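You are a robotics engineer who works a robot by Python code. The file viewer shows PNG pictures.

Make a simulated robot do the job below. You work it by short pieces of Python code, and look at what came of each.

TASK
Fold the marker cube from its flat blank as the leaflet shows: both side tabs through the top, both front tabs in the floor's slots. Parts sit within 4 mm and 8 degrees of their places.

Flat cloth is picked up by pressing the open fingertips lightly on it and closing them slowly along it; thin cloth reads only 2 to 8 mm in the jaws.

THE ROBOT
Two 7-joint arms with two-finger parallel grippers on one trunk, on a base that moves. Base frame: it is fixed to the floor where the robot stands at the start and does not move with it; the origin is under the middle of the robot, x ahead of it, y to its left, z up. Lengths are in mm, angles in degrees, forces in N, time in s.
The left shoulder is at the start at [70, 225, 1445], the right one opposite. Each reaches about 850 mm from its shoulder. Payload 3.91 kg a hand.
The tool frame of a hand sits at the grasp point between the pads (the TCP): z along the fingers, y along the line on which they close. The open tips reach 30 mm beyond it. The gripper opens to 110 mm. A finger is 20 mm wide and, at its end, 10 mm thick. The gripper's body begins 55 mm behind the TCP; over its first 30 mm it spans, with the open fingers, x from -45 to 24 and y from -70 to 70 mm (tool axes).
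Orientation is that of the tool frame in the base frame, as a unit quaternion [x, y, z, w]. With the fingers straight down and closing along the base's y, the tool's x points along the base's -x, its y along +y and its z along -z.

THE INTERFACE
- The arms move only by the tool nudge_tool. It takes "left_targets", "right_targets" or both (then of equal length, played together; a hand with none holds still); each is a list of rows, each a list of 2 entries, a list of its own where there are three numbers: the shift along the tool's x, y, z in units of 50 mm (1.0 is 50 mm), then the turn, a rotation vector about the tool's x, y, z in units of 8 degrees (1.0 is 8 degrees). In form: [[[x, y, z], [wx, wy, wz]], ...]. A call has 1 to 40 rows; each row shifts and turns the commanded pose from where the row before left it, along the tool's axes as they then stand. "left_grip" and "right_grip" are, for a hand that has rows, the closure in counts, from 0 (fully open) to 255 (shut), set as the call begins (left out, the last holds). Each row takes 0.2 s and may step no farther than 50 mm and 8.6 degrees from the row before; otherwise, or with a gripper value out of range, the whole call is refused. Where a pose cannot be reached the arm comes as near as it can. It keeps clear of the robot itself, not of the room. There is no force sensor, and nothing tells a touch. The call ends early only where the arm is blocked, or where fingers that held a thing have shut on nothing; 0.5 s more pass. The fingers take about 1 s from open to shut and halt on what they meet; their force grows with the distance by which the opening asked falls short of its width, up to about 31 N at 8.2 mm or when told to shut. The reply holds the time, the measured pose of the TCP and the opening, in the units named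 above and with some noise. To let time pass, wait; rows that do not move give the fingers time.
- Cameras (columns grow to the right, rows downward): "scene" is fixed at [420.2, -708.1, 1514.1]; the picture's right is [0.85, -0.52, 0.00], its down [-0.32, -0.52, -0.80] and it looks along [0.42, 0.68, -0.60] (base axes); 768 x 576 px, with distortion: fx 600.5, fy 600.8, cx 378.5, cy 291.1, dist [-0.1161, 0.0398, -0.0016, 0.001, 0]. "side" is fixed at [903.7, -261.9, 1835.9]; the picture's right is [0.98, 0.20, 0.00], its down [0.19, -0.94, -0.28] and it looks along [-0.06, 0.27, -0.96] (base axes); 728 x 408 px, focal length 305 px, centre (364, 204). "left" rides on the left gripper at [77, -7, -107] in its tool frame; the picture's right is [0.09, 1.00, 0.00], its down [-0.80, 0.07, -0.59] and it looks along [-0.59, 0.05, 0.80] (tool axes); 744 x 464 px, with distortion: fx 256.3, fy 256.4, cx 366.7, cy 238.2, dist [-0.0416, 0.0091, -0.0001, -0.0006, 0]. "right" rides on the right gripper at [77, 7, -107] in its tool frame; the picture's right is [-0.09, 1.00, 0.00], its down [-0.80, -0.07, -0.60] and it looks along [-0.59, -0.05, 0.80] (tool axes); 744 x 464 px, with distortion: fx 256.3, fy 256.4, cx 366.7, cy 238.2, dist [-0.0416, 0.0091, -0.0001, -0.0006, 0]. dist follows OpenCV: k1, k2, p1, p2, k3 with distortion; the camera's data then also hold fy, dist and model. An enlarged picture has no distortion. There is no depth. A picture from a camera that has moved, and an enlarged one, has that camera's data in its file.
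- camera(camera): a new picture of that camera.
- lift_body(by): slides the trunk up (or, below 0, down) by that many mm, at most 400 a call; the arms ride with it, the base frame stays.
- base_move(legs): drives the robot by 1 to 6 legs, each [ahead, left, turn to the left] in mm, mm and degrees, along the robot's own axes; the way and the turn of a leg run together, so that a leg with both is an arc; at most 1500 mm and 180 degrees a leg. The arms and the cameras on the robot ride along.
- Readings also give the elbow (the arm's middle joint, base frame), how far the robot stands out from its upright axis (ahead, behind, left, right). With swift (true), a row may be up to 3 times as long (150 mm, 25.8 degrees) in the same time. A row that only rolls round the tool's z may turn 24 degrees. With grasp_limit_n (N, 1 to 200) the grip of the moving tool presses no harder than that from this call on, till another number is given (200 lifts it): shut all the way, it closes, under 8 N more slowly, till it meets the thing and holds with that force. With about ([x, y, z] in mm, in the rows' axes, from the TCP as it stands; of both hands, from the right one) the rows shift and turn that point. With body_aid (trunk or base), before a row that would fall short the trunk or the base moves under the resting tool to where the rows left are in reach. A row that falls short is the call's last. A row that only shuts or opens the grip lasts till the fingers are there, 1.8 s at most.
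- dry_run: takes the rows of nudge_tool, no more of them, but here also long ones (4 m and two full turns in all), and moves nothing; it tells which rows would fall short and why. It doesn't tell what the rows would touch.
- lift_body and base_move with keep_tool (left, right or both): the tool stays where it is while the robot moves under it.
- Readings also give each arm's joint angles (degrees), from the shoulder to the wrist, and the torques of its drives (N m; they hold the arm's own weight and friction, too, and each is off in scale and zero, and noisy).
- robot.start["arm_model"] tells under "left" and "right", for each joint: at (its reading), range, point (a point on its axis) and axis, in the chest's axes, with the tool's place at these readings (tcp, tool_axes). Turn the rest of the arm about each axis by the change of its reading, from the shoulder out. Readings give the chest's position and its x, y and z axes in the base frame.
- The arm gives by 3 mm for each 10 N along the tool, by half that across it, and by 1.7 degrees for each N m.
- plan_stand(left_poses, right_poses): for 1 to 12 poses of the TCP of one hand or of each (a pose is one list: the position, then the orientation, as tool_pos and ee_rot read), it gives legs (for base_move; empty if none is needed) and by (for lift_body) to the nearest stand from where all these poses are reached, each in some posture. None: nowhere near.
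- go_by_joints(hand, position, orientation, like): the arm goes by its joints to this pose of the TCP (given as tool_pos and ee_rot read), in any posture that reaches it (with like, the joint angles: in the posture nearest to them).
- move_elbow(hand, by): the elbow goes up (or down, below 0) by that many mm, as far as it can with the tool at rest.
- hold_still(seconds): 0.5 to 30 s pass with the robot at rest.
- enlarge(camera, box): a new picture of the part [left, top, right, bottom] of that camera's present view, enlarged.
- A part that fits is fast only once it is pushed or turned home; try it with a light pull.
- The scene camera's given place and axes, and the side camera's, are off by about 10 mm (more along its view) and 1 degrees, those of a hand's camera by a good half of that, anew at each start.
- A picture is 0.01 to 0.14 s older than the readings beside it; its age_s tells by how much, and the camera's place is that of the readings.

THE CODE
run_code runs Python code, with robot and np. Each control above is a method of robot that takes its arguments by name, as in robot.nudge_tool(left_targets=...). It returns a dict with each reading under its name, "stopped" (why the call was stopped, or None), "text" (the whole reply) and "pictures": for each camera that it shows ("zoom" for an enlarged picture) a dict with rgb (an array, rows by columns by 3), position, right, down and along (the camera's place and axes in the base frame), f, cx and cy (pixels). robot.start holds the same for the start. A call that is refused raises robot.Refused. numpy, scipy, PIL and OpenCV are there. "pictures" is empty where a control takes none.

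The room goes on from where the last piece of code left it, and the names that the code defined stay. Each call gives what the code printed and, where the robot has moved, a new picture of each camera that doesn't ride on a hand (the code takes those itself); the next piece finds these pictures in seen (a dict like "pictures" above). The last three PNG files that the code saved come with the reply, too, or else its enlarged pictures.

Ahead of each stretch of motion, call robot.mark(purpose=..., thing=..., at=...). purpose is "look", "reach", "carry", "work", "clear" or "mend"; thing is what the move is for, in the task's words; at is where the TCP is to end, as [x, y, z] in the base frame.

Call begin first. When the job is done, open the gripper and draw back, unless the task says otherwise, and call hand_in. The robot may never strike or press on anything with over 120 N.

Request:
begin()

```text
The code runs in /workdir/runs/start0.
clock: 0.0
left_tool_pos: [506.0, 314.7, 1010.1]
left_ee_rot: [0.0, 1.0, -0.001, 0.0]
left_width: 110.2
left_joint angles: [13.5, 7.2, 0.1, 85.8, 37.2, -101.6, -38.5]
left_joint torques: [11.53, 3.99, 0.04, 7.48, -0.25, -0.2, -0.25]
left_elbow: [161.1, 262.4, 1159.3]
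right_tool_pos: [365.4, -87.9, 1049.5]
right_ee_rot: [0.0, 1.0, 0.0, -0.001]
right_width: 110.0
right_joint angles: [-9.3, -0.2, -20.7, 117.0, -11.1, -108.6, 30.9]
right_joint torques: [6.74, -2.8, -0.44, 8.47, -0.07, -0.04, -0.03]
right_elbow: [41.9, -217.6, 1150.5]
trunk travel left (down, up): [-940.0, 0.0]
robot x, y, heading: [-1.9, 2.9, 0.3]
stands out: [557.0, 265.0, 385.0, 283.0]
chest position: [4.2, 0.3, 1444.9]
chest axes: [[1.0, 0.0, -0.003], [0.0, 1.0, -0.0007], [0.003, 0.0007, 1.0]]
at 0 s; pictures: scene, side
```

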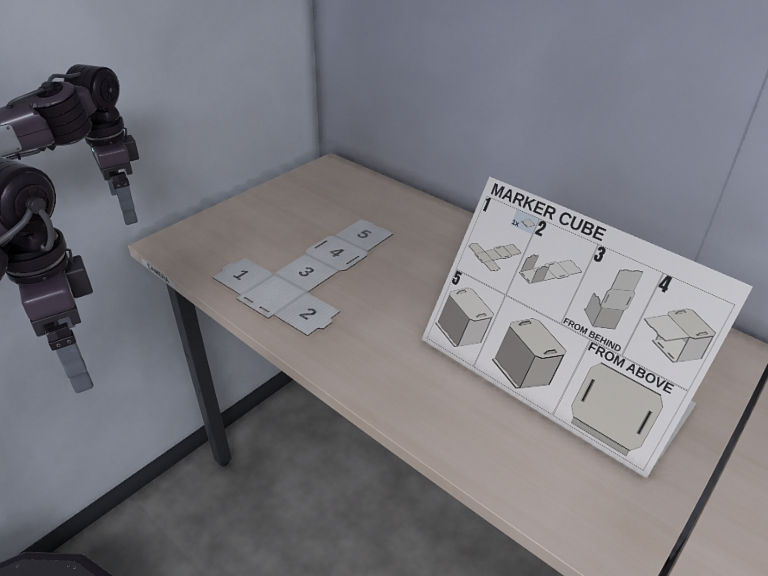

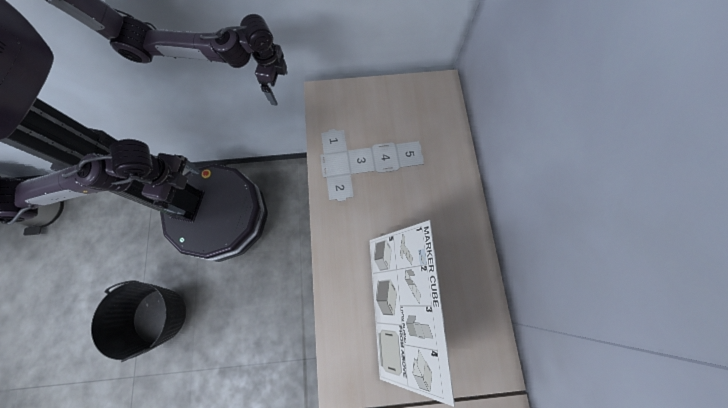

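```python
from PIL import Image
import cv2
def save(p,name):
    Image.fromarray(np.asarray(p['rgb']).astype(np.uint8)).save(name)
r=robot.enlarge(camera='scene',box=[410,165,768,490]); print(r['text']); save(r['pictures']['zoom'],'a.png')
r=robot.enlarge(camera='scene',box=[200,200,410,350]); Zs=r['pictures']['zoom'];save(Zs,'b.png')
r=robot.enlarge(camera='side',box=[305,115,440,215]); Zd=r['pictures']['zoom'];save(Zd,'c.png')
print({k:(v if k!='rgb' else v.shape) for k,v in Zs.items()})
print(robot.start.keys())
print(robot.start['arm_model'])
```

```text
1.68 times; it has an f, cx and cy of its own
{'position': array([ 420.2, -708.1, 1514.1]), 'right': array([ 0.8531, -0.5217,  0.    ]), 'down': array([-0.3154, -0.5157, -0.7966]), 'along': array([ 0.4156,  0.6796, -0.6045]), 'f': 2171.1, 'cx': 653.8, 'cy': 346.5, 'age_s': 0.07, 'rgb': (576, 768, 3)}
dict_keys(['stopped', 'text', 'clock', 'left_tool_pos', 'left_ee_rot', 'left_width', 'left_joint angles', 'left_joint torques', 'left_elbow', 'right_tool_pos', 'right_ee_rot', 'right_width', 'right_joint angles', 'right_joint torques', 'right_elbow', 'trunk travel left (down, up)', 'robot x, y, heading', 'stands out', 'chest position', 'chest axes', 'pictures', 'arm_model'])
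{'left': {'at': [13.54, 7.2, 0.13, 85.78, 37.21, -101.64, -38.46], 'range': [[-66.0, 170.0], [-23.0, 147.0], [-147.0, 147.0], [2.0, 144.0], [-84.0, 84.0], [-115.0, 115.0], [-172.0, 172.0]], 'point': [[65.7, 154.0, 0.5], [65.7, 224.0, 0.5], [86.9, 235.3, -86.2], [155.7, 261.8, -283.8], [440.0, 267.5, -256.2], [497.5, 313.2, -240.8], [497.7, 313.2, -295.8]], 'axis': [[0.0, -1.0, -0.0007], [0.9715, -0.0002, 0.237], [-0.2351, -0.1259, 0.9638], [0.0319, -0.992, -0.1219], [-0.163, -0.1254, 0.9786], [0.6217, -0.7832, 0.0032], [-0.0051, 0.0, 1.0]], 'slides': [False, False, False, False, False, False, False], 'tcp': [498.4, 313.2, -430.7], 'tool_axes': [[-1.0, 0.0003, -0.0051], [0.0003, 1.0, 0.0], [0.0051, 0.0, -1.0]]}, 'right': {'at': [-9.35, -0.22, -20.66, 117.04, -11.13, -108.59, 30.93], 'range': [[-66.0, 170.0], [-23.0, 147.0], [-147.0, 147.0], [2.0, 144.0], [-84.0, 84.0], [-115.0, 115.0], [-172.0, 172.0]], 'point': [[65.7, -156.0, 0.3], [65.7, -226.0, 0.2], [51.4, -225.6, -88.6], [36.4, -217.6, -298.9], [297.1, -125.3, -227.4], [358.0, -88.8, -203.1], [358.2, -88.7, -258.1]], 'axis': [[0.0, -1.0, -0.0007], [-0.9872, -0.0001, 0.1595], [-0.1595, 0.0046, -0.9872], [0.3477, -0.9356, -0.0605], [0.278, 0.1646, -0.9464], [0.514, -0.8578, 0.0018], [0.0048, 0.0007, -1.0]], 'slides': [False, False, False, False, False, False, False], 'tcp': [358.9, -88.6, -393.1], 'tool_axes': [[-1.0, 0.0, -0.0048], [0.0, 1.0, 0.0007], [0.0048, 0.0007, -1.0]]}}
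at 0 s; pictures: a.png, b.png, c.png
```

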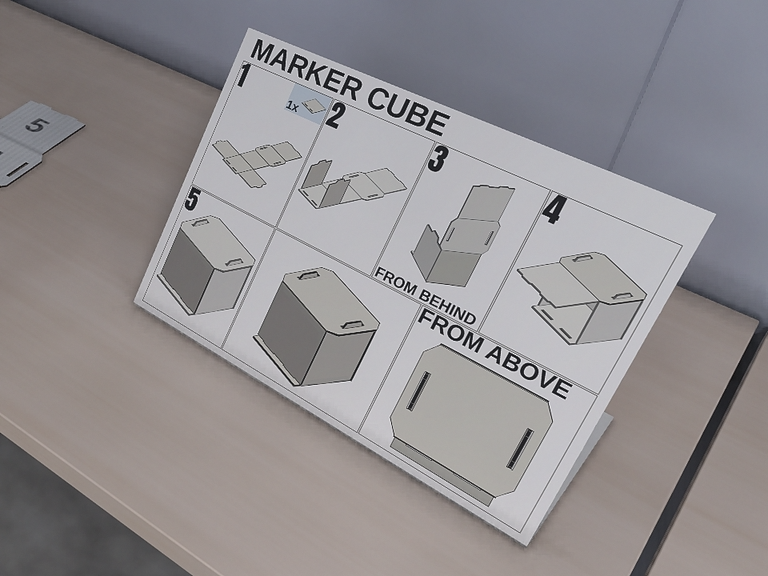

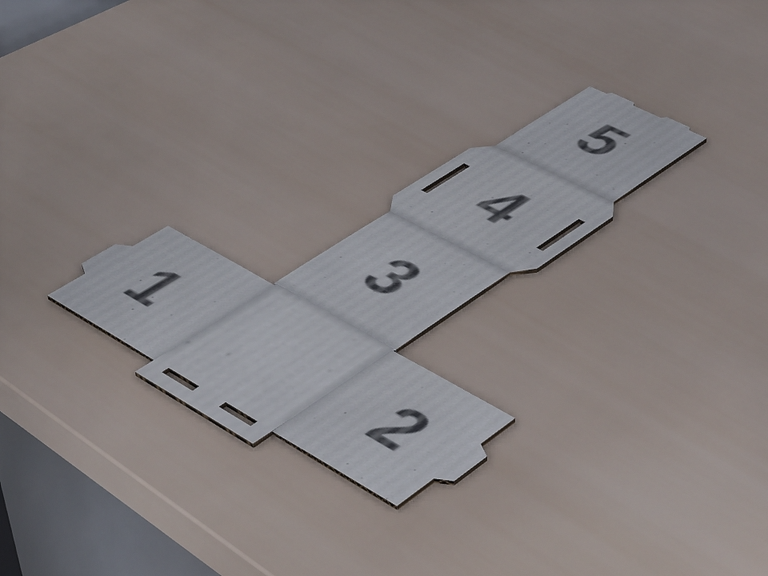

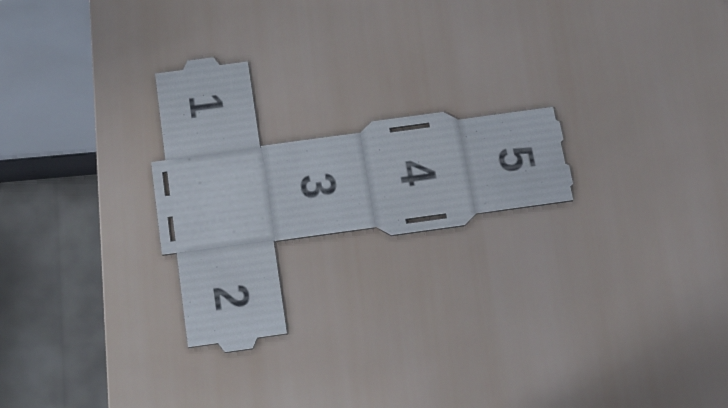

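```python
r=robot.enlarge(camera='scene',box=[455,200,600,305]); save(r['pictures']['zoom'],'a.png')
r=robot.enlarge(camera='scene',box=[570,250,730,375]); save(r['pictures']['zoom'],'b.png')
r=robot.enlarge(camera='scene',box=[425,275,585,400]); save(r['pictures']['zoom'],'c.png')
```

```text
at 0 s; pictures: a.png, b.png, c.png
```

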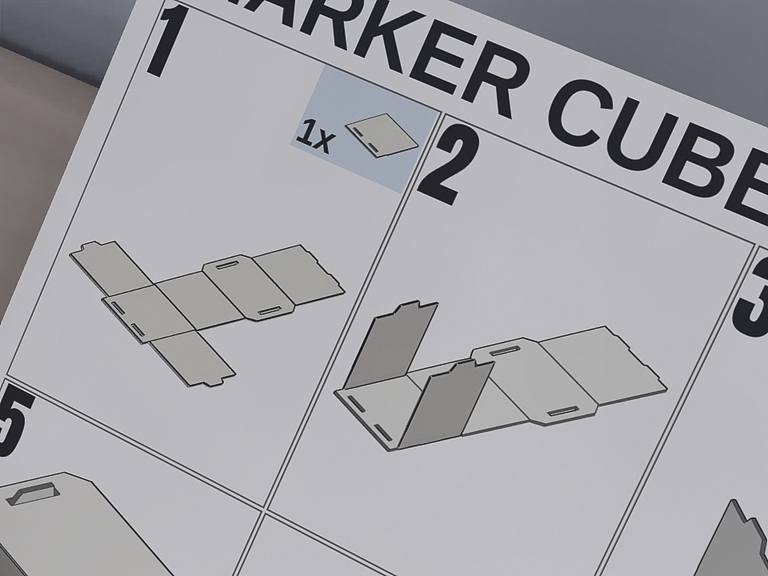

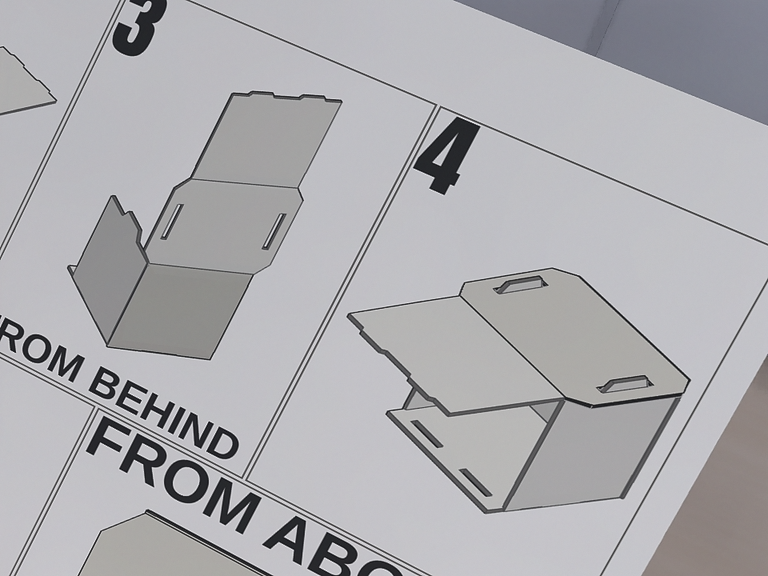

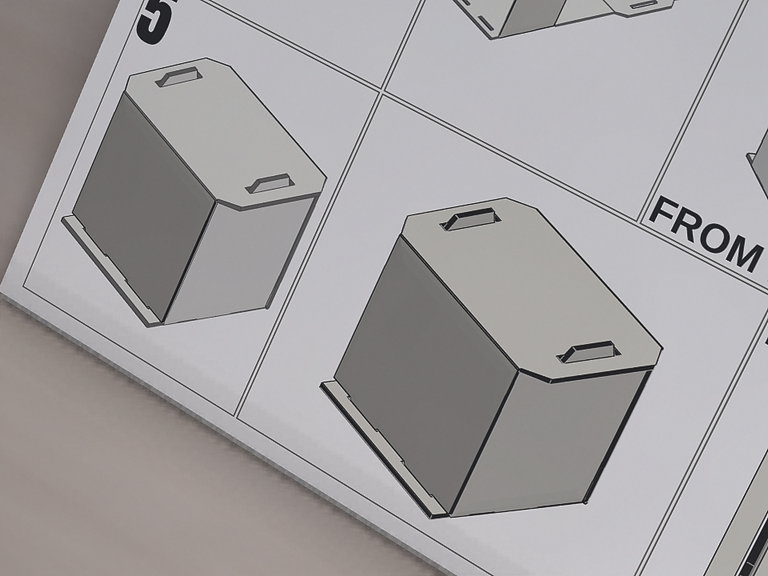

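```python
for c in ['left','right']:
    r=robot.camera(camera=c); p=r['pictures'][c]; save(p,c+'.png'); print({k:(v if k!='rgb' else v.shape) for k,v in p.items()})
print({k:(v if k!='rgb' else v.shape) for k,v in Zd.items()})
```

```text
{'position': array([ 426.9,  309.5, 1117.5]), 'right': array([-0.0887,  0.996 , -0.001 ]), 'down': array([0.8017, 0.072 , 0.5935]), 'along': array([ 0.5912,  0.0518, -0.8048]), 'f': 256.3, 'cx': 366.7, 'cy': 238.2, 'fy': 256.4, 'dist': array([-0.0416,  0.0091, -0.0001, -0.0006,  0.    ]), 'model': 'radial', 'age_s': 0.046, 'rgb': (464, 744, 3)}
{'position': array([ 286.6,  -80.1, 1158. ]), 'right': array([ 8.740e-02,  9.962e-01, -4.000e-04]), 'down': array([ 0.8014, -0.0701,  0.594 ]), 'along': array([ 0.5917, -0.0521, -0.8045]), 'f': 256.3, 'cx': 366.7, 'cy': 238.2, 'fy': 256.4, 'dist': array([-0.0416,  0.0091, -0.0001, -0.0006,  0.    ]), 'model': 'radial', 'age_s': 0.02, 'rgb': (464, 744, 3)}
{'position': array([ 903.7, -261.9, 1835.9]), 'right': array([0.9797, 0.2006, 0.    ]), 'down': array([ 0.1929, -0.9419, -0.2751]), 'along': array([-0.0552,  0.2695, -0.9614]), 'f': 1243.2, 'cx': 329.3, 'cy': 363.1, 'age_s': 0.071, 'rgb': (408, 728, 3)}
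at 0 s; pictures: left.png, right.png
```

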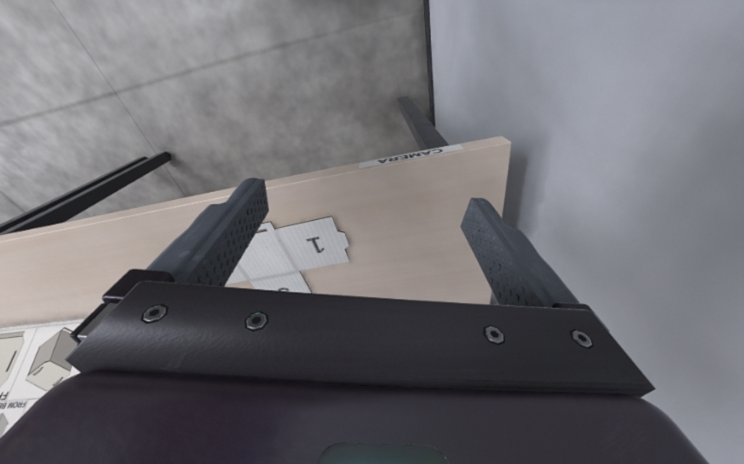

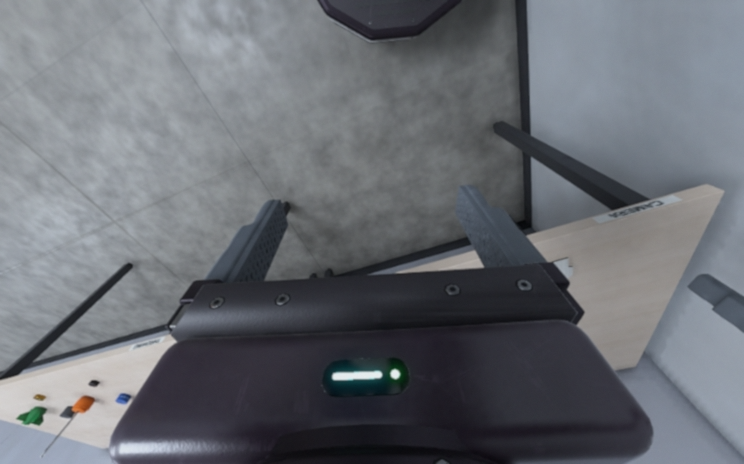

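```python
def ray(p,uv):
    u,v=uv
    if 'dist' in p:
        K=np.array([[p['f'],0,p['cx']],[0,p.get('fy',p['f']),p['cy']],[0,0,1]])
        x,y=cv2.undistortPointsIter(np.array([[[u,v]]],float),K,np.array(p['dist'],float),None,None,(3,100,1e-9))[0,0]
    else:
        x=(u-p['cx'])/p['f']; y=(v-p['cy'])/p['f']
    d=np.array(p['along'])+x*np.array(p['right'])+y*np.array(p['down'])
    return np.array(p['position'],float),d/np.linalg.norm(d)
def proj(p,X):
    X=np.atleast_2d(np.array(X,float))-p['position']
    x=X@p['right']/(X@p['along']); y=X@p['down']/(X@p['along'])
    if 'dist' in p:
        k1,k2,p1,p2,k3=p['dist']; r2=x*x+y*y; k=1+k1*r2+k2*r2**2+k3*r2**3
        x,y=x*k+2*p1*x*y+p2*(r2+2*x*x), y*k+p1*(r2+2*y*y)+2*p2*x*y
    return np.stack([x*p['f']+p['cx'],y*p.get('fy',p['f'])+p['cy']],1)
def tri(obs):
    A=np.zeros((3,3));b=np.zeros(3);R=[ray(p,uv) for p,uv in obs]
    for o,d in R:
        M=np.eye(3)-np.outer(d,d);A+=M;b+=M@o
    X=np.linalg.solve(A,b)
    return X,[np.linalg.norm(np.cross(X-o,d)) for o,d in R]
def onz(p,uv,z):
    o,d=ray(p,uv); return o+d*(z-o[2])/d[2]
np.set_printoptions(precision=1,suppress=True,linewidth=160)
pairs={'1fl':((48,296),(155,73)),'1bl':((167,226),(248,62)),'1b':((275,284),(261,146)),'2b':((395,350),(274,240)),'2br':((515,419),(287,333)),'2fr':((397,505),(188,346)),'ffl':((136,373),(152,162)),'ffr':((254,443),(162,254)),'5l':((588,87),(553,107)),'5r':((707,139),(573,200))}
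for k,(a,b) in pairs.items():
    print(k,*tri([(Zs,a),(Zd,b)]))
```

```text
1fl [636.  253.9 837.7] [np.float64(3.8721623487124885), np.float64(3.8721623487122825)]
1bl [714.6 281.7 838.4] [np.float64(4.811769314810357), np.float64(4.811769314810678)]
1b [744.2 204.  835.7] [np.float64(3.9195488411881305), np.float64(3.919548841188046)]
2b [774.3 120.2 834. ] [np.float64(3.7443713771876115), np.float64(3.7443713771877696)]
2br [802.3  41.5 830.7] [np.float64(4.1908508656343475), np.float64(4.190850865634278)]
2fr [723.1  13.  831.6] [np.float64(3.9557351857703305), np.float64(3.955735185770267)]
ffl [653.2 170.4 834.4] [np.float64(4.075888058341058), np.float64(4.075888058341235)]
ffr [682.4  88.3 834. ] [np.float64(3.838016870235284), np.float64(3.8380168702355424)]
5l [990.2 292.6 837.9] [np.float64(4.505790500300107), np.float64(4.505790500300175)]
5r [1021.7  208.3  835.4] [np.float64(3.6878633703119754), np.float64(3.6878633703120256)]
at 0 s; pictures: none, as the robot has not moved
```

```python
S0=robot.start['pictures']['scene'];D0=robot.start['pictures']['side']
for uv in [(304,82),(457,69),(319,400),(527,395)]: print('table',onz(D0,uv,832))
for uv in [(304,153),(200,163)]: print('wall foot',onz(D0,uv,60))
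print('leaflet',[tri([(S0,a),(D0,b)]) for a,b in [((490,177),(430,220)),((752,287),(454,404)),((422,339),(369,239)),((647,477),(379,378))]])
r=robot.enlarge(camera='scene',box=[60,110,200,235]); Z1=r['pictures']['zoom'];save(Z1,'a.png')
r=robot.enlarge(camera='scene',box=[0,260,170,400]); Z2=r['pictures']['zoom'];save(Z2,'b.png')
r=robot.enlarge(camera='side',box=[200,10,340,115]); Z3=r['pictures']['zoom'];save(Z3,'c.png')
```

```text
table [520.  454.1 832. ]
table [1093.1  632.6  832. ]
table [ 836.8 -584.7  832. ]
table [1425.9 -451.   832. ]
wall foot [359.7 490.2  60. ]
wall foot [-265.3  291.9   60. ]
leaflet [(array([1031.7,  -56.2, 1079.8]), [np.float64(2.1648941891698885), np.float64(2.1648941891695275)]), (array([1144.1, -453.6, 1068.9]), [np.float64(3.0701635373444383), np.float64(3.070163537344397)]), (array([885.2, -93.7, 829. ]), [np.float64(1.837865861009502), np.float64(1.8378658610095433)]), (array([ 994.1, -491.8,  822.6]), [np.float64(5.094140664784173), np.float64(5.094140664784377)])]
at 0 s; pictures: a.png, b.png, c.png
```

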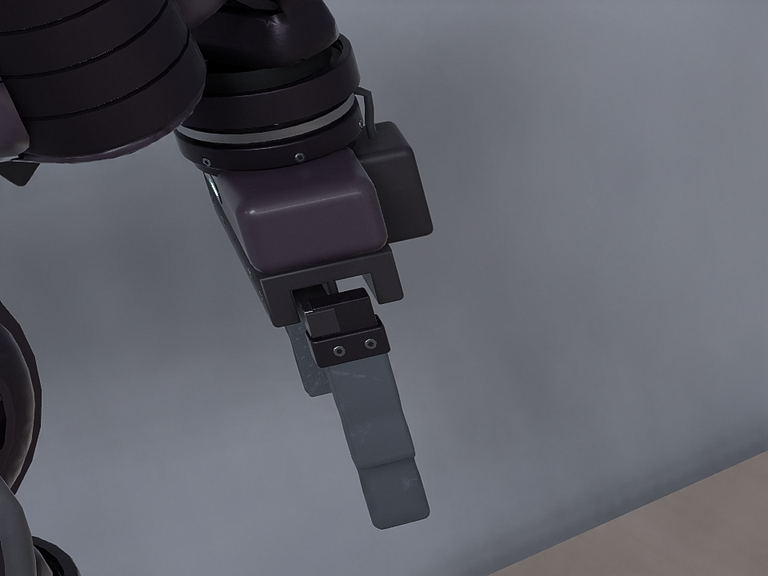

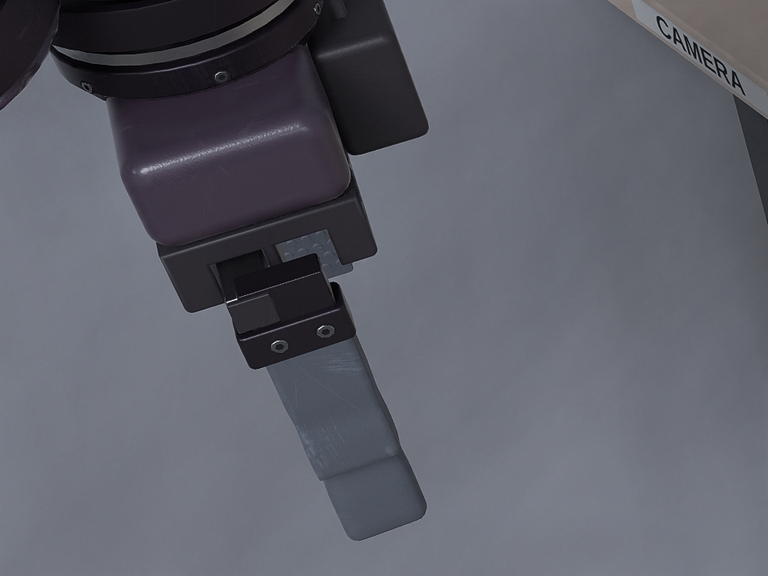

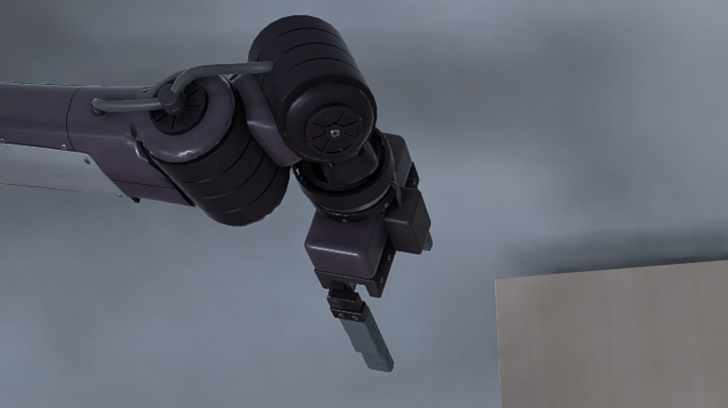

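```python
import time
from scipy.spatial.transform import Rotation as Rot, Slerp
t=time.time()
rs=[robot.camera(camera='side') for i in range(12)]
print(time.time()-t)
print(rs[0].keys()); print(rs[0]['text'])
np.set_printoptions(precision=3)
for k in ['left_tool_pos','right_tool_pos','left_ee_rot','left_width','robot x, y, heading','chest position','left_joint angles','left_joint torques']:
    if k in rs[0]:
        a=np.array([r[k] for r in rs]);print(k,a.mean(0),a.std(0))
r=robot.enlarge(camera='side',box=[310,122,430,206]); Zd2=r['pictures']['zoom'];print(r['text'])
r=robot.enlarge(camera='scene',box=[208,245,345,345]); Zs2=r['pictures']['zoom'];save(Zs2,'a.png')
r=robot.enlarge(camera='scene',box=[272,205,400,300]); Zs3=r['pictures']['zoom'];save(Zs3,'b.png')
r=robot.enlarge(camera='left',box=[220,200,370,300]); Zl=r['pictures']['zoom'];save(Zl,'c.png')
```

```text
3.3616909980773926
dict_keys(['stopped', 'text', 'taken', 'pictures'])
taken
4.86 times; it has an f, cx and cy of its own
at 0 s; pictures: a.png, b.png, c.png
```

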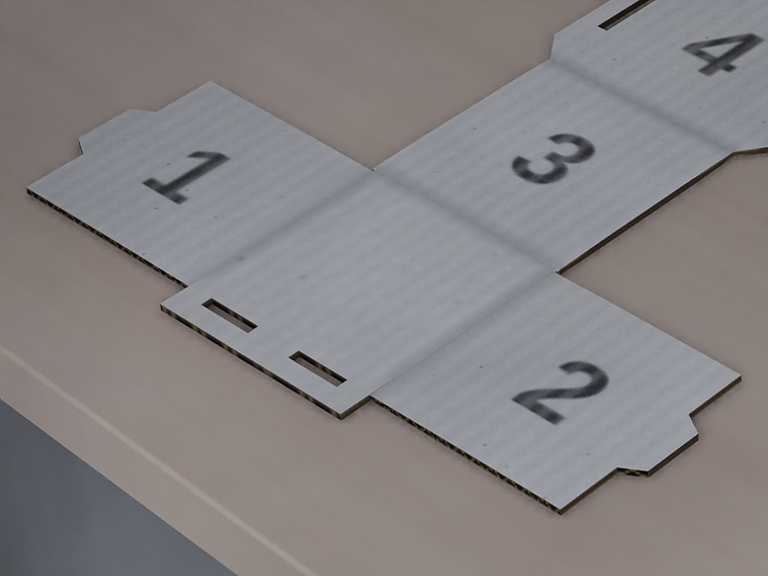

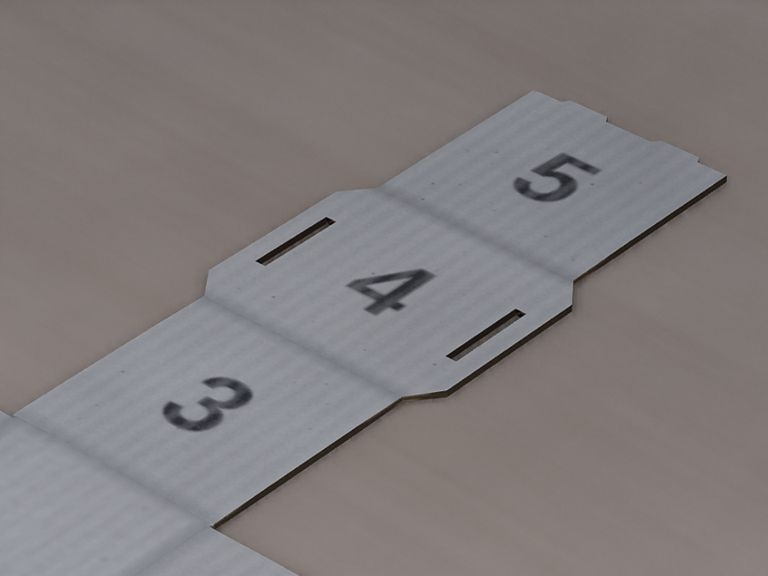

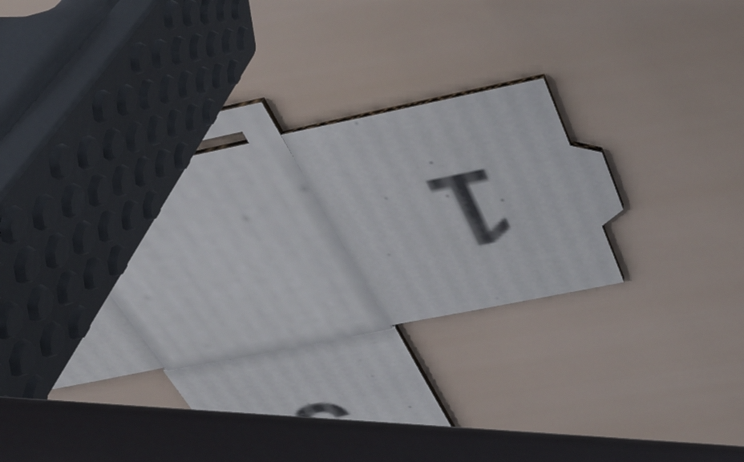

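```python
np.set_printoptions(precision=2)
a=np.array([robot.camera(camera='left')['pictures']['left']['position'] for i in range(10)]);print(a.mean(0),a.std(0))
P2={'1fl':(26.5,187.5),'1ta':(83,154),'1tb':(79,139),'1tc':(131,109),'1td':(156,112),'1bl':(210,81.5),'1b':(373,171),'2b':(555,271),'2br':(741,375.5),'2td':(689,413),'2tc':(698,434.5),'2tb':(648,471),'2ta':(617,466.5),'2fr':(559,509.5),'2f':(370,394),'ffr':(340,413.5),'ffl':(160,304),'1f':(188,286),
's1a':(201,303.5),'s1b':(211,297.5),'s1c':(258,326.5),'s1d':(249,332.5),'s2a':(288,356.5),'s2b':(298,350),'s2c':(348,380),'s2d':(338,386.5),'4a':(551,58),'4f':(731,151)}
P3={'1b':(13,416),'2b':(212,526),'4a':(204,295),'4b':(208,269),'4c':(337,191),'4d':(378,188),'5l':(533,90),'5r':(727,176),'4i':(573,281),'4h':(573,305),'4g':(446,391),'4f':(400,397),
't1a':(256,261),'t1b':(328,216.5),'t1c':(336,221.5),'t1d':(265,265.5),'t2a':(446,356.5),'t2b':(517,309),'t2c':(526,314),'t2d':(455,361.5),'5ta':(561,102),'5tb':(570,100),'5tc':(607,116),'5td':(606,122),'5te':(652,142),'5tf':(661,140),'5tg':(699,157),'5th':(698,162)}
z=836
O=(onz(Zs2,P2['1b'],z)+onz(Zs2,P2['2b'],z))/2
e=(onz(Zs3,P3['5l'],z)+onz(Zs3,P3['5r'],z))/2-(onz(Zs2,P2['ffl'],z)+onz(Zs2,P2['ffr'],z))/2; e/=np.linalg.norm(e); n=np.cross([0,0,1],e)
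print(O,np.degrees(np.arctan2(e[1],e[0])))
for p,P in [(Zs2,P2),(Zs3,P3)]:
    for k,uv in P.items():
        X=onz(p,uv,z)-O; print(k,np.round([X@e,X@n],1),end='; ')
    print()
def up(p,box,s,name):
    im=Image.fromarray(p['rgb']).crop(box); im.resize((im.width*s,im.height*s),Image.BICUBIC).save(name)
up(Zd2,(0,0,728,408),2,'a.png')
r=robot.enlarge(camera='side',box=[130,130,250,200]); Z4=r['pictures']['zoom'];save(Z4,'b.png')
r=robot.enlarge(camera='left',box=[200,130,540,300]); Zl2=r['pictures']['zoom'];save(Zl2,'c.png')
```

```text
[ 426.9  309.5 1117.5] [0. 0. 0.]
[755.65 164.43 836.  ] 20.01712242389525
1fl [-81.1 132.4]; 1ta [-55.6 132.9]; 1tb [-50.5 141.3]; 1tc [-26.6 141.5]; 1td [-22.2 132.9]; 1bl [  3.  132.7]; 1b [ 1.  45.2]; 2b [ -1.  -45.2]; 2br [  -3.9 -131.2]; 2td [ -28.4 -130.8]; 2tc [ -34.6 -140.2]; 2tb [ -57.4 -139.9]; 2ta [ -61.9 -130.8]; 2fr [ -87.9 -130.8]; 2f [-85.2 -44.2]; ffr [-98.  -43.9]; ffl [-96.  45.]; 1f [-83.6  45.2]; s1a [-87.3  34.5]; s1b [-83.1  34.4]; s1c [-83.9  10.3]; s1d [-87.9  10.3]; s2a [-88.5  -9.2]; s2b [-84.2  -9.2]; s2c [-84.7 -33.4]; s2d [-89.  -33.4]; 4a [91.6 46.3]; 4f [ 88.4 -45. ]; 
1b [ 1.6 45.8]; 2b [ -0.7 -46. ]; 4a [91.6 46.8]; 4b [104.2  57. ]; 4c [169.4  56.4]; 4d [180.   46.3]; 5l [267.1  47.1]; 5r [263.9 -46.1]; 4i [176.8 -46.2]; 4h [165.4 -55.6]; 4g [100.1 -55.1]; 4f [ 88.1 -45.6]; t1a [118.2  47.6]; t1b [154.9  47.5]; t1c [154.2  43.1]; t1d [118.   43.2]; t2a [115.2 -42. ]; t2b [151.6 -42.3]; t2c [151.2 -46.6]; t2d [114.8 -46.3]; 5ta [266.8  33.4]; 5tb [270.   31.8]; 5tc [269.6  13.8]; 5td [266.1  11.4]; 5te [265.5 -10.5]; 5tf [268.7 -12.2]; 5tg [267.9 -30.3]; 5th [265.  -32.1];
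at 0 s; pictures: a.png, b.png, c.png
```

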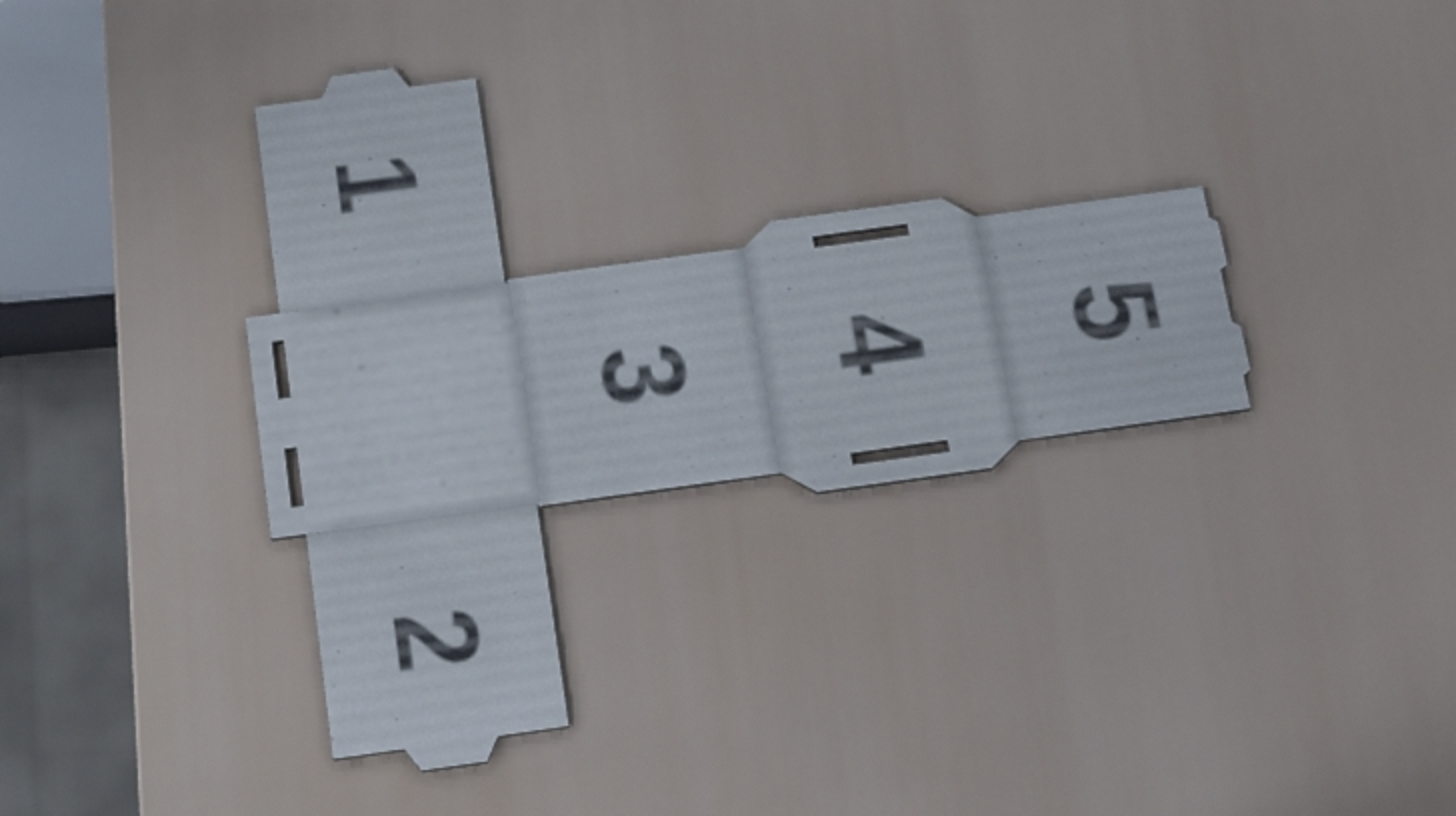

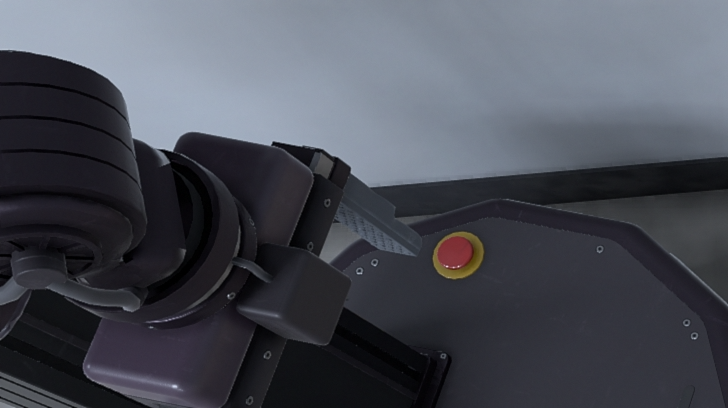

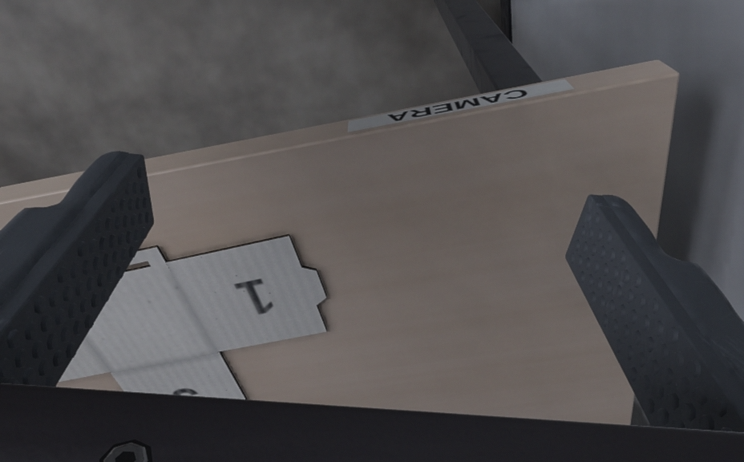

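```python
from scipy.optimize import least_squares
def T_(pos,q):
    T=np.eye(4);T[:3,:3]=Rot.from_quat(q).as_matrix();T[:3,3]=pos;return T
def TT(r,h): return T_(r[h+'_tool_pos'],r[h+'_ee_rot'])
TL0,TR0=TT(robot.start,'left'),TT(robot.start,'right')
PD={k:(v[0]/2-0.25,v[1]/2-0.25) for k,v in {'1fl':(255,107),'1ta':(322,99),'1tb':(331,77),'1tc':(392,68),'1td':(408,87),'1bl':(476,79),'1b':(505,280),'4a':(745,248),'4b':(772,221),'4c':(943,198),'4d':(976,217),'5l':(1202,186),'5r':(1250,408),'4i':(1018,441),'4h':(992,468),'4g':(818,492),'4f':(783,473),'2b':(538,506),'2br':(569,725),'2td':(498,735),'2tc':(487,762),'2tb':(422,771),'2ta':(404,749),'2fr':(333,758),'2f':(306,534),'ffr':(272,539),'ffl':(246,318),'1f':(279,313),'t1a':(812,237),'t1b':(906,224),'t1c':(909,235),'t1d':(814,248),'t2a':(850,453),'t2b':(947,440),'t2c':(950,451),'t2d':(853,465),'s1a':(272,342),'s1c':(290,397),'s2a':(285,449),'s2c':(303,506)}.items()}
PL={'1fl':(544,79),'1ta':(570,146),'1tb':(602,152),'1tc':(623,211),'1td':(602,225),'1bl':(624,282),'1b':(394,325),'2b':(163,370),'1f':(281,135),'ffl':(261,102)}
dn=dict(w=45,sf=84,sh=131,th=140,tb=17,tt=12,ff=97,s0=88.5,s1=84,sa=34,sb=10,a=89,b=101,c=166,d=178,w4=55,e=264,t0=116,t1=152,to=46,ti=42)
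def model(D):
    m={}
    for s,i,l in[(1,'1','l'),(-1,'2','r')]:
        c=-D['sf']/2
        m[i+'f'+l]=(-D['sf'],s*D['sh']);m[i+'b'+l]=(0,s*D['sh']);m[i+'b']=(0,s*D['w']);m[i+'f']=(-D['sf'],s*D['w']);m['ff'+l]=(-D['ff'],s*D['w']);m['5'+l]=(D['e'],s*D['w'])
        m[i+'ta']=(c-D['tb'],s*D['sh']);m[i+'tb']=(c-D['tt'],s*D['th']);m[i+'tc']=(c+D['tt'],s*D['th']);m[i+'td']=(c+D['tb'],s*D['sh'])
    m.update({'s1a':(-D['s0'],D['sa']),'s1b':(-D['s1'],D['sa']),'s1c':(-D['s1'],D['sb']),'s1d':(-D['s0'],D['sb']),'s2a':(-D['s0'],-D['sb']),'s2b':(-D['s1'],-D['sb']),'s2c':(-D['s1'],-D['sa']),'s2d':(-D['s0'],-D['sa']),
    '4a':(D['a'],D['w']),'4b':(D['b'],D['w4']),'4c':(D['c'],D['w4']),'4d':(D['d'],D['w']),'4f':(D['a'],-D['w']),'4g':(D['b'],-D['w4']),'4h':(D['c'],-D['w4']),'4i':(D['d'],-D['w']),
    't1a':(D['t0'],D['to']),'t1b':(D['t1'],D['to']),'t1c':(D['t1'],D['ti']),'t1d':(D['t0'],D['ti']),'t2a':(D['t0'],-D['ti']),'t2b':(D['t1'],-D['ti']),'t2c':(D['t1'],-D['to']),'t2d':(D['t0'],-D['to'])})
    return m
def corr(p,c):
    # correction in the camera's own axes
    R=np.stack([p['right'],p['down'],p['along']],1); U,_,V=np.linalg.svd(R);R=U@V
    R2=R@Rot.from_rotvec(np.radians(c[3:])).as_matrix()
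    q=dict(p);q['position']=p['position']+R@c[:3];q['right'],q['down'],q['along']=R2.T;return q
def Bmat(x,y,z,yaw):
    T=np.eye(4);T[:3,:3]=Rot.from_euler('z',yaw,degrees=True).as_matrix();T[:3,3]=x,y,z;return T
def ap(T,X): return np.array(X,float)@T[:3,:3].T+T[:3,3]
blankobs=[('scene',Zs2,P2),('scene',Zs3,P3),('side',Zd2,PD),('left',Zl,PL)]
# tool observations: cam, pic, T, fn(extra)->tool point, uv, sigma
toolobs=[]
def screw(sx,sy,w): return lambda E:(sx*E[0],sy*(w/2+E[1]),E[2])
def const(p): return lambda E:p
toolobs+=[('scene',Z1,TL0,screw(1,-1,110),(339,351),2),('scene',Z1,TL0,screw(-1,-1,110),(370,343),2),('scene',Z2,TR0,screw(1,-1,110),(279.5,346),2),('scene',Z2,TR0,screw(-1,-1,110),(325.5,331),2),('side',Z3,TL0,screw(1,-1,110),(341,315),1.5),('side',Z3,TL0,screw(-1,-1,110),(355,317),1.5),
('scene',Z1,TL0,const((0,-63,30)),(403,524),4),('scene',Z2,TR0,const((0,-63,30)),(390,530),5),('side',Z3,TL0,const((0,-63,30)),(380,370.5),3),
('left',Zl2,TL0,const((10,-55,30)),(143,154),4),('left',Zl2,TL0,const((-10,-55,30)),(154,222),4),('left',Zl2,TL0,const((10,55,30)),(589,194),4),('left',Zl2,TL0,const((-10,55,30)),(565,257),4)]
freeobs=[[('left',Zl2,(679,73)),('side',Z3,(496,279))]]
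freeinit=[(520,454,833)]
cams=['scene','side','left','right']
extra_res=[]
def BA(verbose=True):
    global CC,B,D,E,FP
    x0=np.r_[np.zeros(24),757,163,836,19.7,list(dn.values()),6,15,-35,np.ravel(freeinit)]
    nd=len(dn)
    def un(x): return {c:x[6*i:6*i+6] for i,c in enumerate(cams)},x[24:28],dict(zip(dn,x[28:28+nd])),x[28+nd:31+nd],x[31+nd:].reshape(-1,3)
    def f(x):
        C,b,D,E,F=un(x);m=model(D);Bm=Bmat(*b);res=[]
        for c,p,P in blankobs:
            ks=[k for k in P if k in m]
            res+=list((proj(corr(p,C[c]),ap(Bm,[(*m[k],0) for k in ks]))-np.array([P[k] for k in ks])).ravel())
        for c,p,T,fn,uv,s in toolobs: res+=list((proj(corr(p,C[c]),ap(T,fn(E)))[0]-uv)/s)
        for ob,X in zip(freeobs,F):
            for c,p,uv in ob: res+=list((proj(corr(p,C[c]),X)[0]-uv)/2)
        for c in cams:
            k=1 if c in('scene','side') else .55
            res+=list(C[c]/(k*np.array([7,7,12,.7,.7,.7])))
        for g in extra_res: res+=list(np.ravel(g(C,b,D,E,F)))
        return np.array(res)
    s=least_squares(f,x0); CC,b,D,E,FP=un(s.x);B=Bmat(*b)
    sd=np.sqrt(np.diag(np.linalg.inv(s.jac.T@s.jac)))
    if verbose:
        print('rms',np.sqrt(np.mean(s.fun**2)),'max',np.abs(s.fun).max(),np.argmax(np.abs(s.fun)),len(s.fun));print(CC);print('blank',b,'+-',sd[24:28]);print({k:round(float(v),1) for k,v in D.items()});print(E,FP)
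    return s
s=BA()
```

```text
rms 0.6866546234266575 max 2.830353932329274 58 250
{'scene': array([-7.89, -4.51, -6.17, -1.14,  0.32, -0.4 ]), 'side': array([-2.92, -2.88,  6.65,  0.13,  0.06,  0.49]), 'left': array([-1.59, -0.59, 15.85, -0.68, -0.31, -0.09]), 'right': array([ 0., -0.,  0., -0.,  0.,  0.])}
blank [756.01 177.75 802.99  19.42] +- [0.99 0.99 1.11 0.1 ]
{'w': 46.0, 'sf': 86.4, 'sh': 133.2, 'th': 142.2, 'tb': 17.0, 'tt': 12.1, 'ff': 99.4, 's0': 90.4, 's1': 86.1, 'sa': 34.2, 'sb': 9.9, 'a': 91.5, 'b': 103.8, 'c': 170.3, 'd': 181.6, 'w4': 56.3, 'e': 269.8, 't0': 118.5, 't1': 155.5, 'to': 47.2, 'ti': 42.9}
[  5.49  16.29 -49.86] [[509.42 483.93 799.81]]
at 0 s; pictures: none, as the robot has not moved
```

```python
AM=robot.start['arm_model']
def rod(a,t):
    K=np.array([[0,-a[2],a[1]],[a[2],0,-a[0]],[-a[1],a[0],0]]);return np.eye(3)+np.sin(t)*K+(1-np.cos(t))*K@K
for h in AM:
    m=AM[h]; m['A']=[np.array(a)/np.linalg.norm(a) for a in m['axis']]; m['P']=np.array(m['point'],float); m['rng']=np.array(m['range'])
def fk(h,q,jac=False):
    m=AM[h];R=np.eye(3);t=np.zeros(3);pts=[];ax=[]
    for i in range(7):
        pts.append(R@m['P'][i]+t);ax.append(R@m['A'][i])
        Ri=rod(m['A'][i],np.radians(q[i]-m['at'][i])); t=t+R@(m['P'][i]-Ri@m['P'][i]);R=R@Ri
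    T=np.eye(4);T[:3,:3]=R@np.array(m['tool_axes']).T;T[:3,3]=R@m['tcp']+t
    pts=np.array(pts);ax=np.array(ax)
    if jac: return T,pts,np.vstack([np.cross(ax,T[:3,3]-pts).T,ax.T*200])
    return T,pts
def ik(h,Tg,q0,it=60):
    m=AM[h];q=np.array(q0,float);lo,hi=m['rng'].T
    for k in range(it):
        T,pts,J=fk(h,q,True)
        e=np.r_[Tg[:3,3]-T[:3,3],200*Rot.from_matrix(Tg[:3,:3]@T[:3,:3].T).as_rotvec()]
        w=np.clip(np.minimum(q-lo,hi-q)/15,0.03,1)
        Jp=(w[:,None]*J.T)@np.linalg.inv((J*w)@J.T+25*np.eye(6))
        g=np.radians(np.clip(lo+25-q,0,None)-np.clip(q-hi+25,0,None))*0.3*(k<it-10)
        dq=Jp@e+(np.eye(7)-Jp@J)@g; dq=np.degrees(dq); dq*=min(1,15/np.abs(dq).max())
        q=np.clip(q+dq,lo+1,hi-1)
    return q,np.linalg.norm(e),np.minimum(q-lo,hi-q).min(),pts
def Tr(x,y,z):
    T=np.eye(4);T[:3,3]=x,y,z;return T
def Rm(ax,deg):
    T=np.eye(4);T[:3,:3]=Rot.from_euler(ax,deg,degrees=True).as_matrix();return T
inv=np.linalg.inv
TH=2.5
W=B@Tr(-43.4,0,-TH)
DOWN=np.diag([-1.,1,-1,1])
def tip(p,yaw=0,tilt=0,pt=(0,0,30),roll=0):
    # yaw 0: camera toward -u; tilt>0: wrist leans to the camera's side; pt: tool point put at p (frame W)
    return Tr(*p)@Rm('z',yaw)@Rm('y',-tilt)@DOWN@Rm('z',roll)@Tr(*(-np.array(pt,float)))
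def about(p,ax,deg): return Tr(*p)@Rm(ax,deg)@Tr(*(-np.array(p,float)))
def sidepose(s,th,r=76,t0=50): return about((0,45*s,1.25),'x',s*th)@tip((0,s*(45+r),0),90*s,-t0,pt=(-10,0,30))
def backpose(th): return about((45,0,1.25),'y',-th)@tip((45+72,0,0))
seqs={'Lfold':('left',[sidepose(1,t) for t in (50,25,0,25,50,70,90,110)]),
'Rfold':('right',[sidepose(-1,t) for t in (50,25,0,25,50,70,90,110)]),
'Lhold':('left',[tip((-20,0,3),0,50)]),'Rhold':('right',[tip((-20,0,3),0,50)]),
'Rback':('right',[backpose(0),backpose(30)]),
'Rrod':('right',[tip((150,-20,40),-90,-65),tip((45,-20,140),-90,-65),tip((-15,0,95),-90,-65)]),
'Lfront':('left',[tip((-45,0,45),0,85)])}
def evalstand(u,v,hd,drop,verbose=False):
    C=Bmat(u,v,1445-drop-800,hd);out={}
    for k,(h,Ps) in seqs.items():
        q=AM[h]['at'];worst=99;emax=0;vmax=-999
        for P in Ps:
            q,e,mg,pts=ik(h,inv(C)@P,q,35);worst=min(worst,mg);emax=max(emax,e);pw=ap(C,pts);vmax=max(vmax,pw[:,1].max())
            if verbose: print(k,q.round(0),round(e,1),'elbow',pw[3].round(0),'wrist',pw[4].round(0),pw[5].round(0))
        out[k]=int(worst) if emax<2 else -int(emax)
        if k=='Lfold': out['vmax']=int(vmax)
    return out
t=time.time()
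for u in(-430,-490):
  for v in(0,-80):
    for hd in(0,15):
      for drop in(0,80,160): print(u,v,hd,drop,evalstand(u,v,hd,drop))
print(time.time()-t, ap(inv(W),[0,0,0]))
```

```text
-430 0 0 0 {'Lfold': -110, 'vmax': 315, 'Rfold': -112, 'Lhold': 15, 'Rhold': 31, 'Rback': -25, 'Rrod': -57, 'Lfront': 3}
-430 0 0 80 {'Lfold': -111, 'vmax': 283, 'Rfold': -118, 'Lhold': 18, 'Rhold': 29, 'Rback': 11, 'Rrod': -239, 'Lfront': 11}
-430 0 0 160 {'Lfold': -71, 'vmax': 288, 'Rfold': -71, 'Lhold': 20, 'Rhold': 18, 'Rback': 11, 'Rrod': -134, 'Lfront': 15}
-430 0 15 0 {'Lfold': -233, 'vmax': 283, 'Rfold': -13, 'Lhold': 12, 'Rhold': 27, 'Rback': 20, 'Rrod': -30, 'Lfront': 2}
-430 0 15 80 {'Lfold': -243, 'vmax': 319, 'Rfold': -42, 'Lhold': 16, 'Rhold': 20, 'Rback': 20, 'Rrod': -112, 'Lfront': 10}
-430 0 15 160 {'Lfold': -97, 'vmax': 285, 'Rfold': -117, 'Lhold': 18, 'Rhold': 13, 'Rback': 19, 'Rrod': -148, 'Lfront': 14}
-430 -80 0 0 {'Lfold': -30, 'vmax': 283, 'Rfold': -192, 'Lhold': 18, 'Rhold': 16, 'Rback': -80, 'Rrod': -79, 'Lfront': 10}
-430 -80 0 80 {'Lfold': -22, 'vmax': 283, 'Rfold': -203, 'Lhold': 21, 'Rhold': 24, 'Rback': -41, 'Rrod': -44, 'Lfront': 14}
-430 -80 0 160 {'Lfold': -91, 'vmax': 288, 'Rfold': -104, 'Lhold': 22, 'Rhold': 28, 'Rback': 4, 'Rrod': -125, 'Lfront': 18}
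-430 -80 15 0 {'Lfold': -710, 'vmax': 385, 'Rfold': -73, 'Lhold': 16, 'Rhold': 27, 'Rback': -1023, 'Rrod': -34, 'Lfront': 10}
-430 -80 15 80 {'Lfold': -112, 'vmax': 283, 'Rfold': -64, 'Lhold': 20, 'Rhold': 25, 'Rback': 15, 'Rrod': -124, 'Lfront': 14}
-430 -80 15 160 {'Lfold': -46, 'vmax': 283, 'Rfold': -82, 'Lhold': 21, 'Rhold': 23, 'Rback': 15, 'Rrod': -120, 'Lfront': 18}
-490 0 0 0 {'Lfold': -114, 'vmax': 283, 'Rfold': -114, 'Lhold': 14, 'Rhold': 28, 'Rback': -78, 'Rrod': -99, 'Lfront': 2}
-490 0 0 80 {'Lfold': -111, 'vmax': 282, 'Rfold': -113, 'Lhold': 18, 'Rhold': 38, 'Rback': -25, 'Rrod': -87, 'Lfront': 11}
-490 0 0 160 {'Lfold': -60, 'vmax': 283, 'Rfold': -66, 'Lhold': 20, 'Rhold': 37, 'Rback': 8, 'Rrod': -113, 'Lfront': 15}
-490 0 15 0 {'Lfold': -239, 'vmax': 271, 'Rfold': -44, 'Lhold': 9, 'Rhold': 36, 'Rback': -17, 'Rrod': -63, 'Lfront': -33}
-490 0 15 80 {'Lfold': -243, 'vmax': 300, 'Rfold': 1, 'Lhold': 15, 'Rhold': 30, 'Rback': 20, 'Rrod': -50, 'Lfront': 8}
-490 0 15 160 {'Lfold': -264, 'vmax': 285, 'Rfold': -78, 'Lhold': 17, 'Rhold': 27, 'Rback': 19, 'Rrod': -119, 'Lfront': 13}
-490 -80 0 0 {'Lfold': -41, 'vmax': 279, 'Rfold': -196, 'Lhold': 17, 'Rhold': 13, 'Rback': -155, 'Rrod': -108, 'Lfront': 9}
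-490 -80 0 80 {'Lfold': 1, 'vmax': 283, 'Rfold': -206, 'Lhold': 21, 'Rhold': 25, 'Rback': -66, 'Rrod': -101, 'Lfront': 14}
-490 -80 0 160 {'Lfold': -49, 'vmax': 283, 'Rfold': -205, 'Lhold': 22, 'Rhold': 31, 'Rback': -48, 'Rrod': -137, 'Lfront': 18}
-490 -80 15 0 {'Lfold': -165, 'vmax': 262, 'Rfold': -80, 'Lhold': 14, 'Rhold': 27, 'Rback': -82, 'Rrod': -74, 'Lfront': 7}
-490 -80 15 80 {'Lfold': -161, 'vmax': 283, 'Rfold': -59, 'Lhold': 19, 'Rhold': 38, 'Rback': 12, 'Rrod': -116, 'Lfront': 13}
-490 -80 15 160 {'Lfold': -85, 'vmax': 283, 'Rfold': -49, 'Lhold': 21, 'Rhold': 31, 'Rback': 14, 'Rrod': -105, 'Lfront': 17}
4.423938035964966 [-728.7    83.69 -800.49]
at 0 s; pictures: none, as the robot has not moved
```

```python
def rows(T0,Ts):
    out=[]
    for T in Ts:
        d=inv(T0)@T; out.append([(d[:3,3]/50).tolist(),(np.degrees(Rot.from_matrix(d[:3,:3]).as_rotvec())/8).tolist()]);T0=T
    return out
C0=Bmat(0,0,1445,0)
def emu(h,Ps,u,v,hd,drop):
    C=Bmat(u,v,1445-drop-800,hd)
    return robot.dry_run(**{h+'_targets':rows(TL0 if h=='left' else TR0,[C0@inv(C)@P for P in Ps])})
t=time.time()
ths=list(range(0,121,10))
r=emu('left',[Tr(0,0,40)@sidepose(1,0)]+[sidepose(1,t) for t in ths],-450,0,0,120);print(r,time.time()-t)
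r=emu('right',[Tr(0,0,40)@sidepose(-1,0)]+[sidepose(-1,t) for t in ths],-450,0,0,120);print(r,time.time()-t)
```

```text
{'stopped': None, 'text': "left hand would fall short: row 1, 2, 3, 4, 5, 6, 7, 8, 9, 10, 11, 12, 13, 14 (row 1: the arm would meet the robot's body; short by 187.0 mm and 100.0 degrees; no clear posture reaches the last pose from here; it does with the base 0.0 mm ahead and -450.0 to the left; with body_aid the robot looks for a place from which the rows are in reach)", 'left hand would fall short': "row 1, 2, 3, 4, 5, 6, 7, 8, 9, 10, 11, 12, 13, 14 (row 1: the arm would meet the robot's body; short by 187.0 mm and 100.0 degrees; no clear posture reaches the last pose from here; it does with the base 0.0 mm ahead and -450.0 to the left; with body_aid the robot looks for a place from which the rows are in reach)", 'pictures': {}} 1.382913589477539
{'stopped': None, 'text': "right hand would fall short: row 1, 2, 3, 4, 5, 11, 12, 13, 14 (row 1: the arm would meet the robot's body; short by 97.0 mm and 83.0 degrees; no clear posture reaches the last pose from here; it does with the base 0.0 mm ahead and 450.0 to the left; it does with the tool turned by [21.0, -7.0, 20.0] degrees about the base axes; with body_aid the robot looks for a place from which the rows are in reach)", 'right hand would fall short': "row 1, 2, 3, 4, 5, 11, 12, 13, 14 (row 1: the arm would meet the robot's body; short by 97.0 mm and 83.0 degrees; no clear posture reaches the last pose from here; it does with the base 0.0 mm ahead and 450.0 to the left; it does with the tool turned by [21.0, -7.0, 20.0] degrees about the base axes; with body_aid the robot looks for a place from which the rows are in reach)", 'pictures': {}} 2.442075490951538
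at 0 s; pictures: scene, side
```

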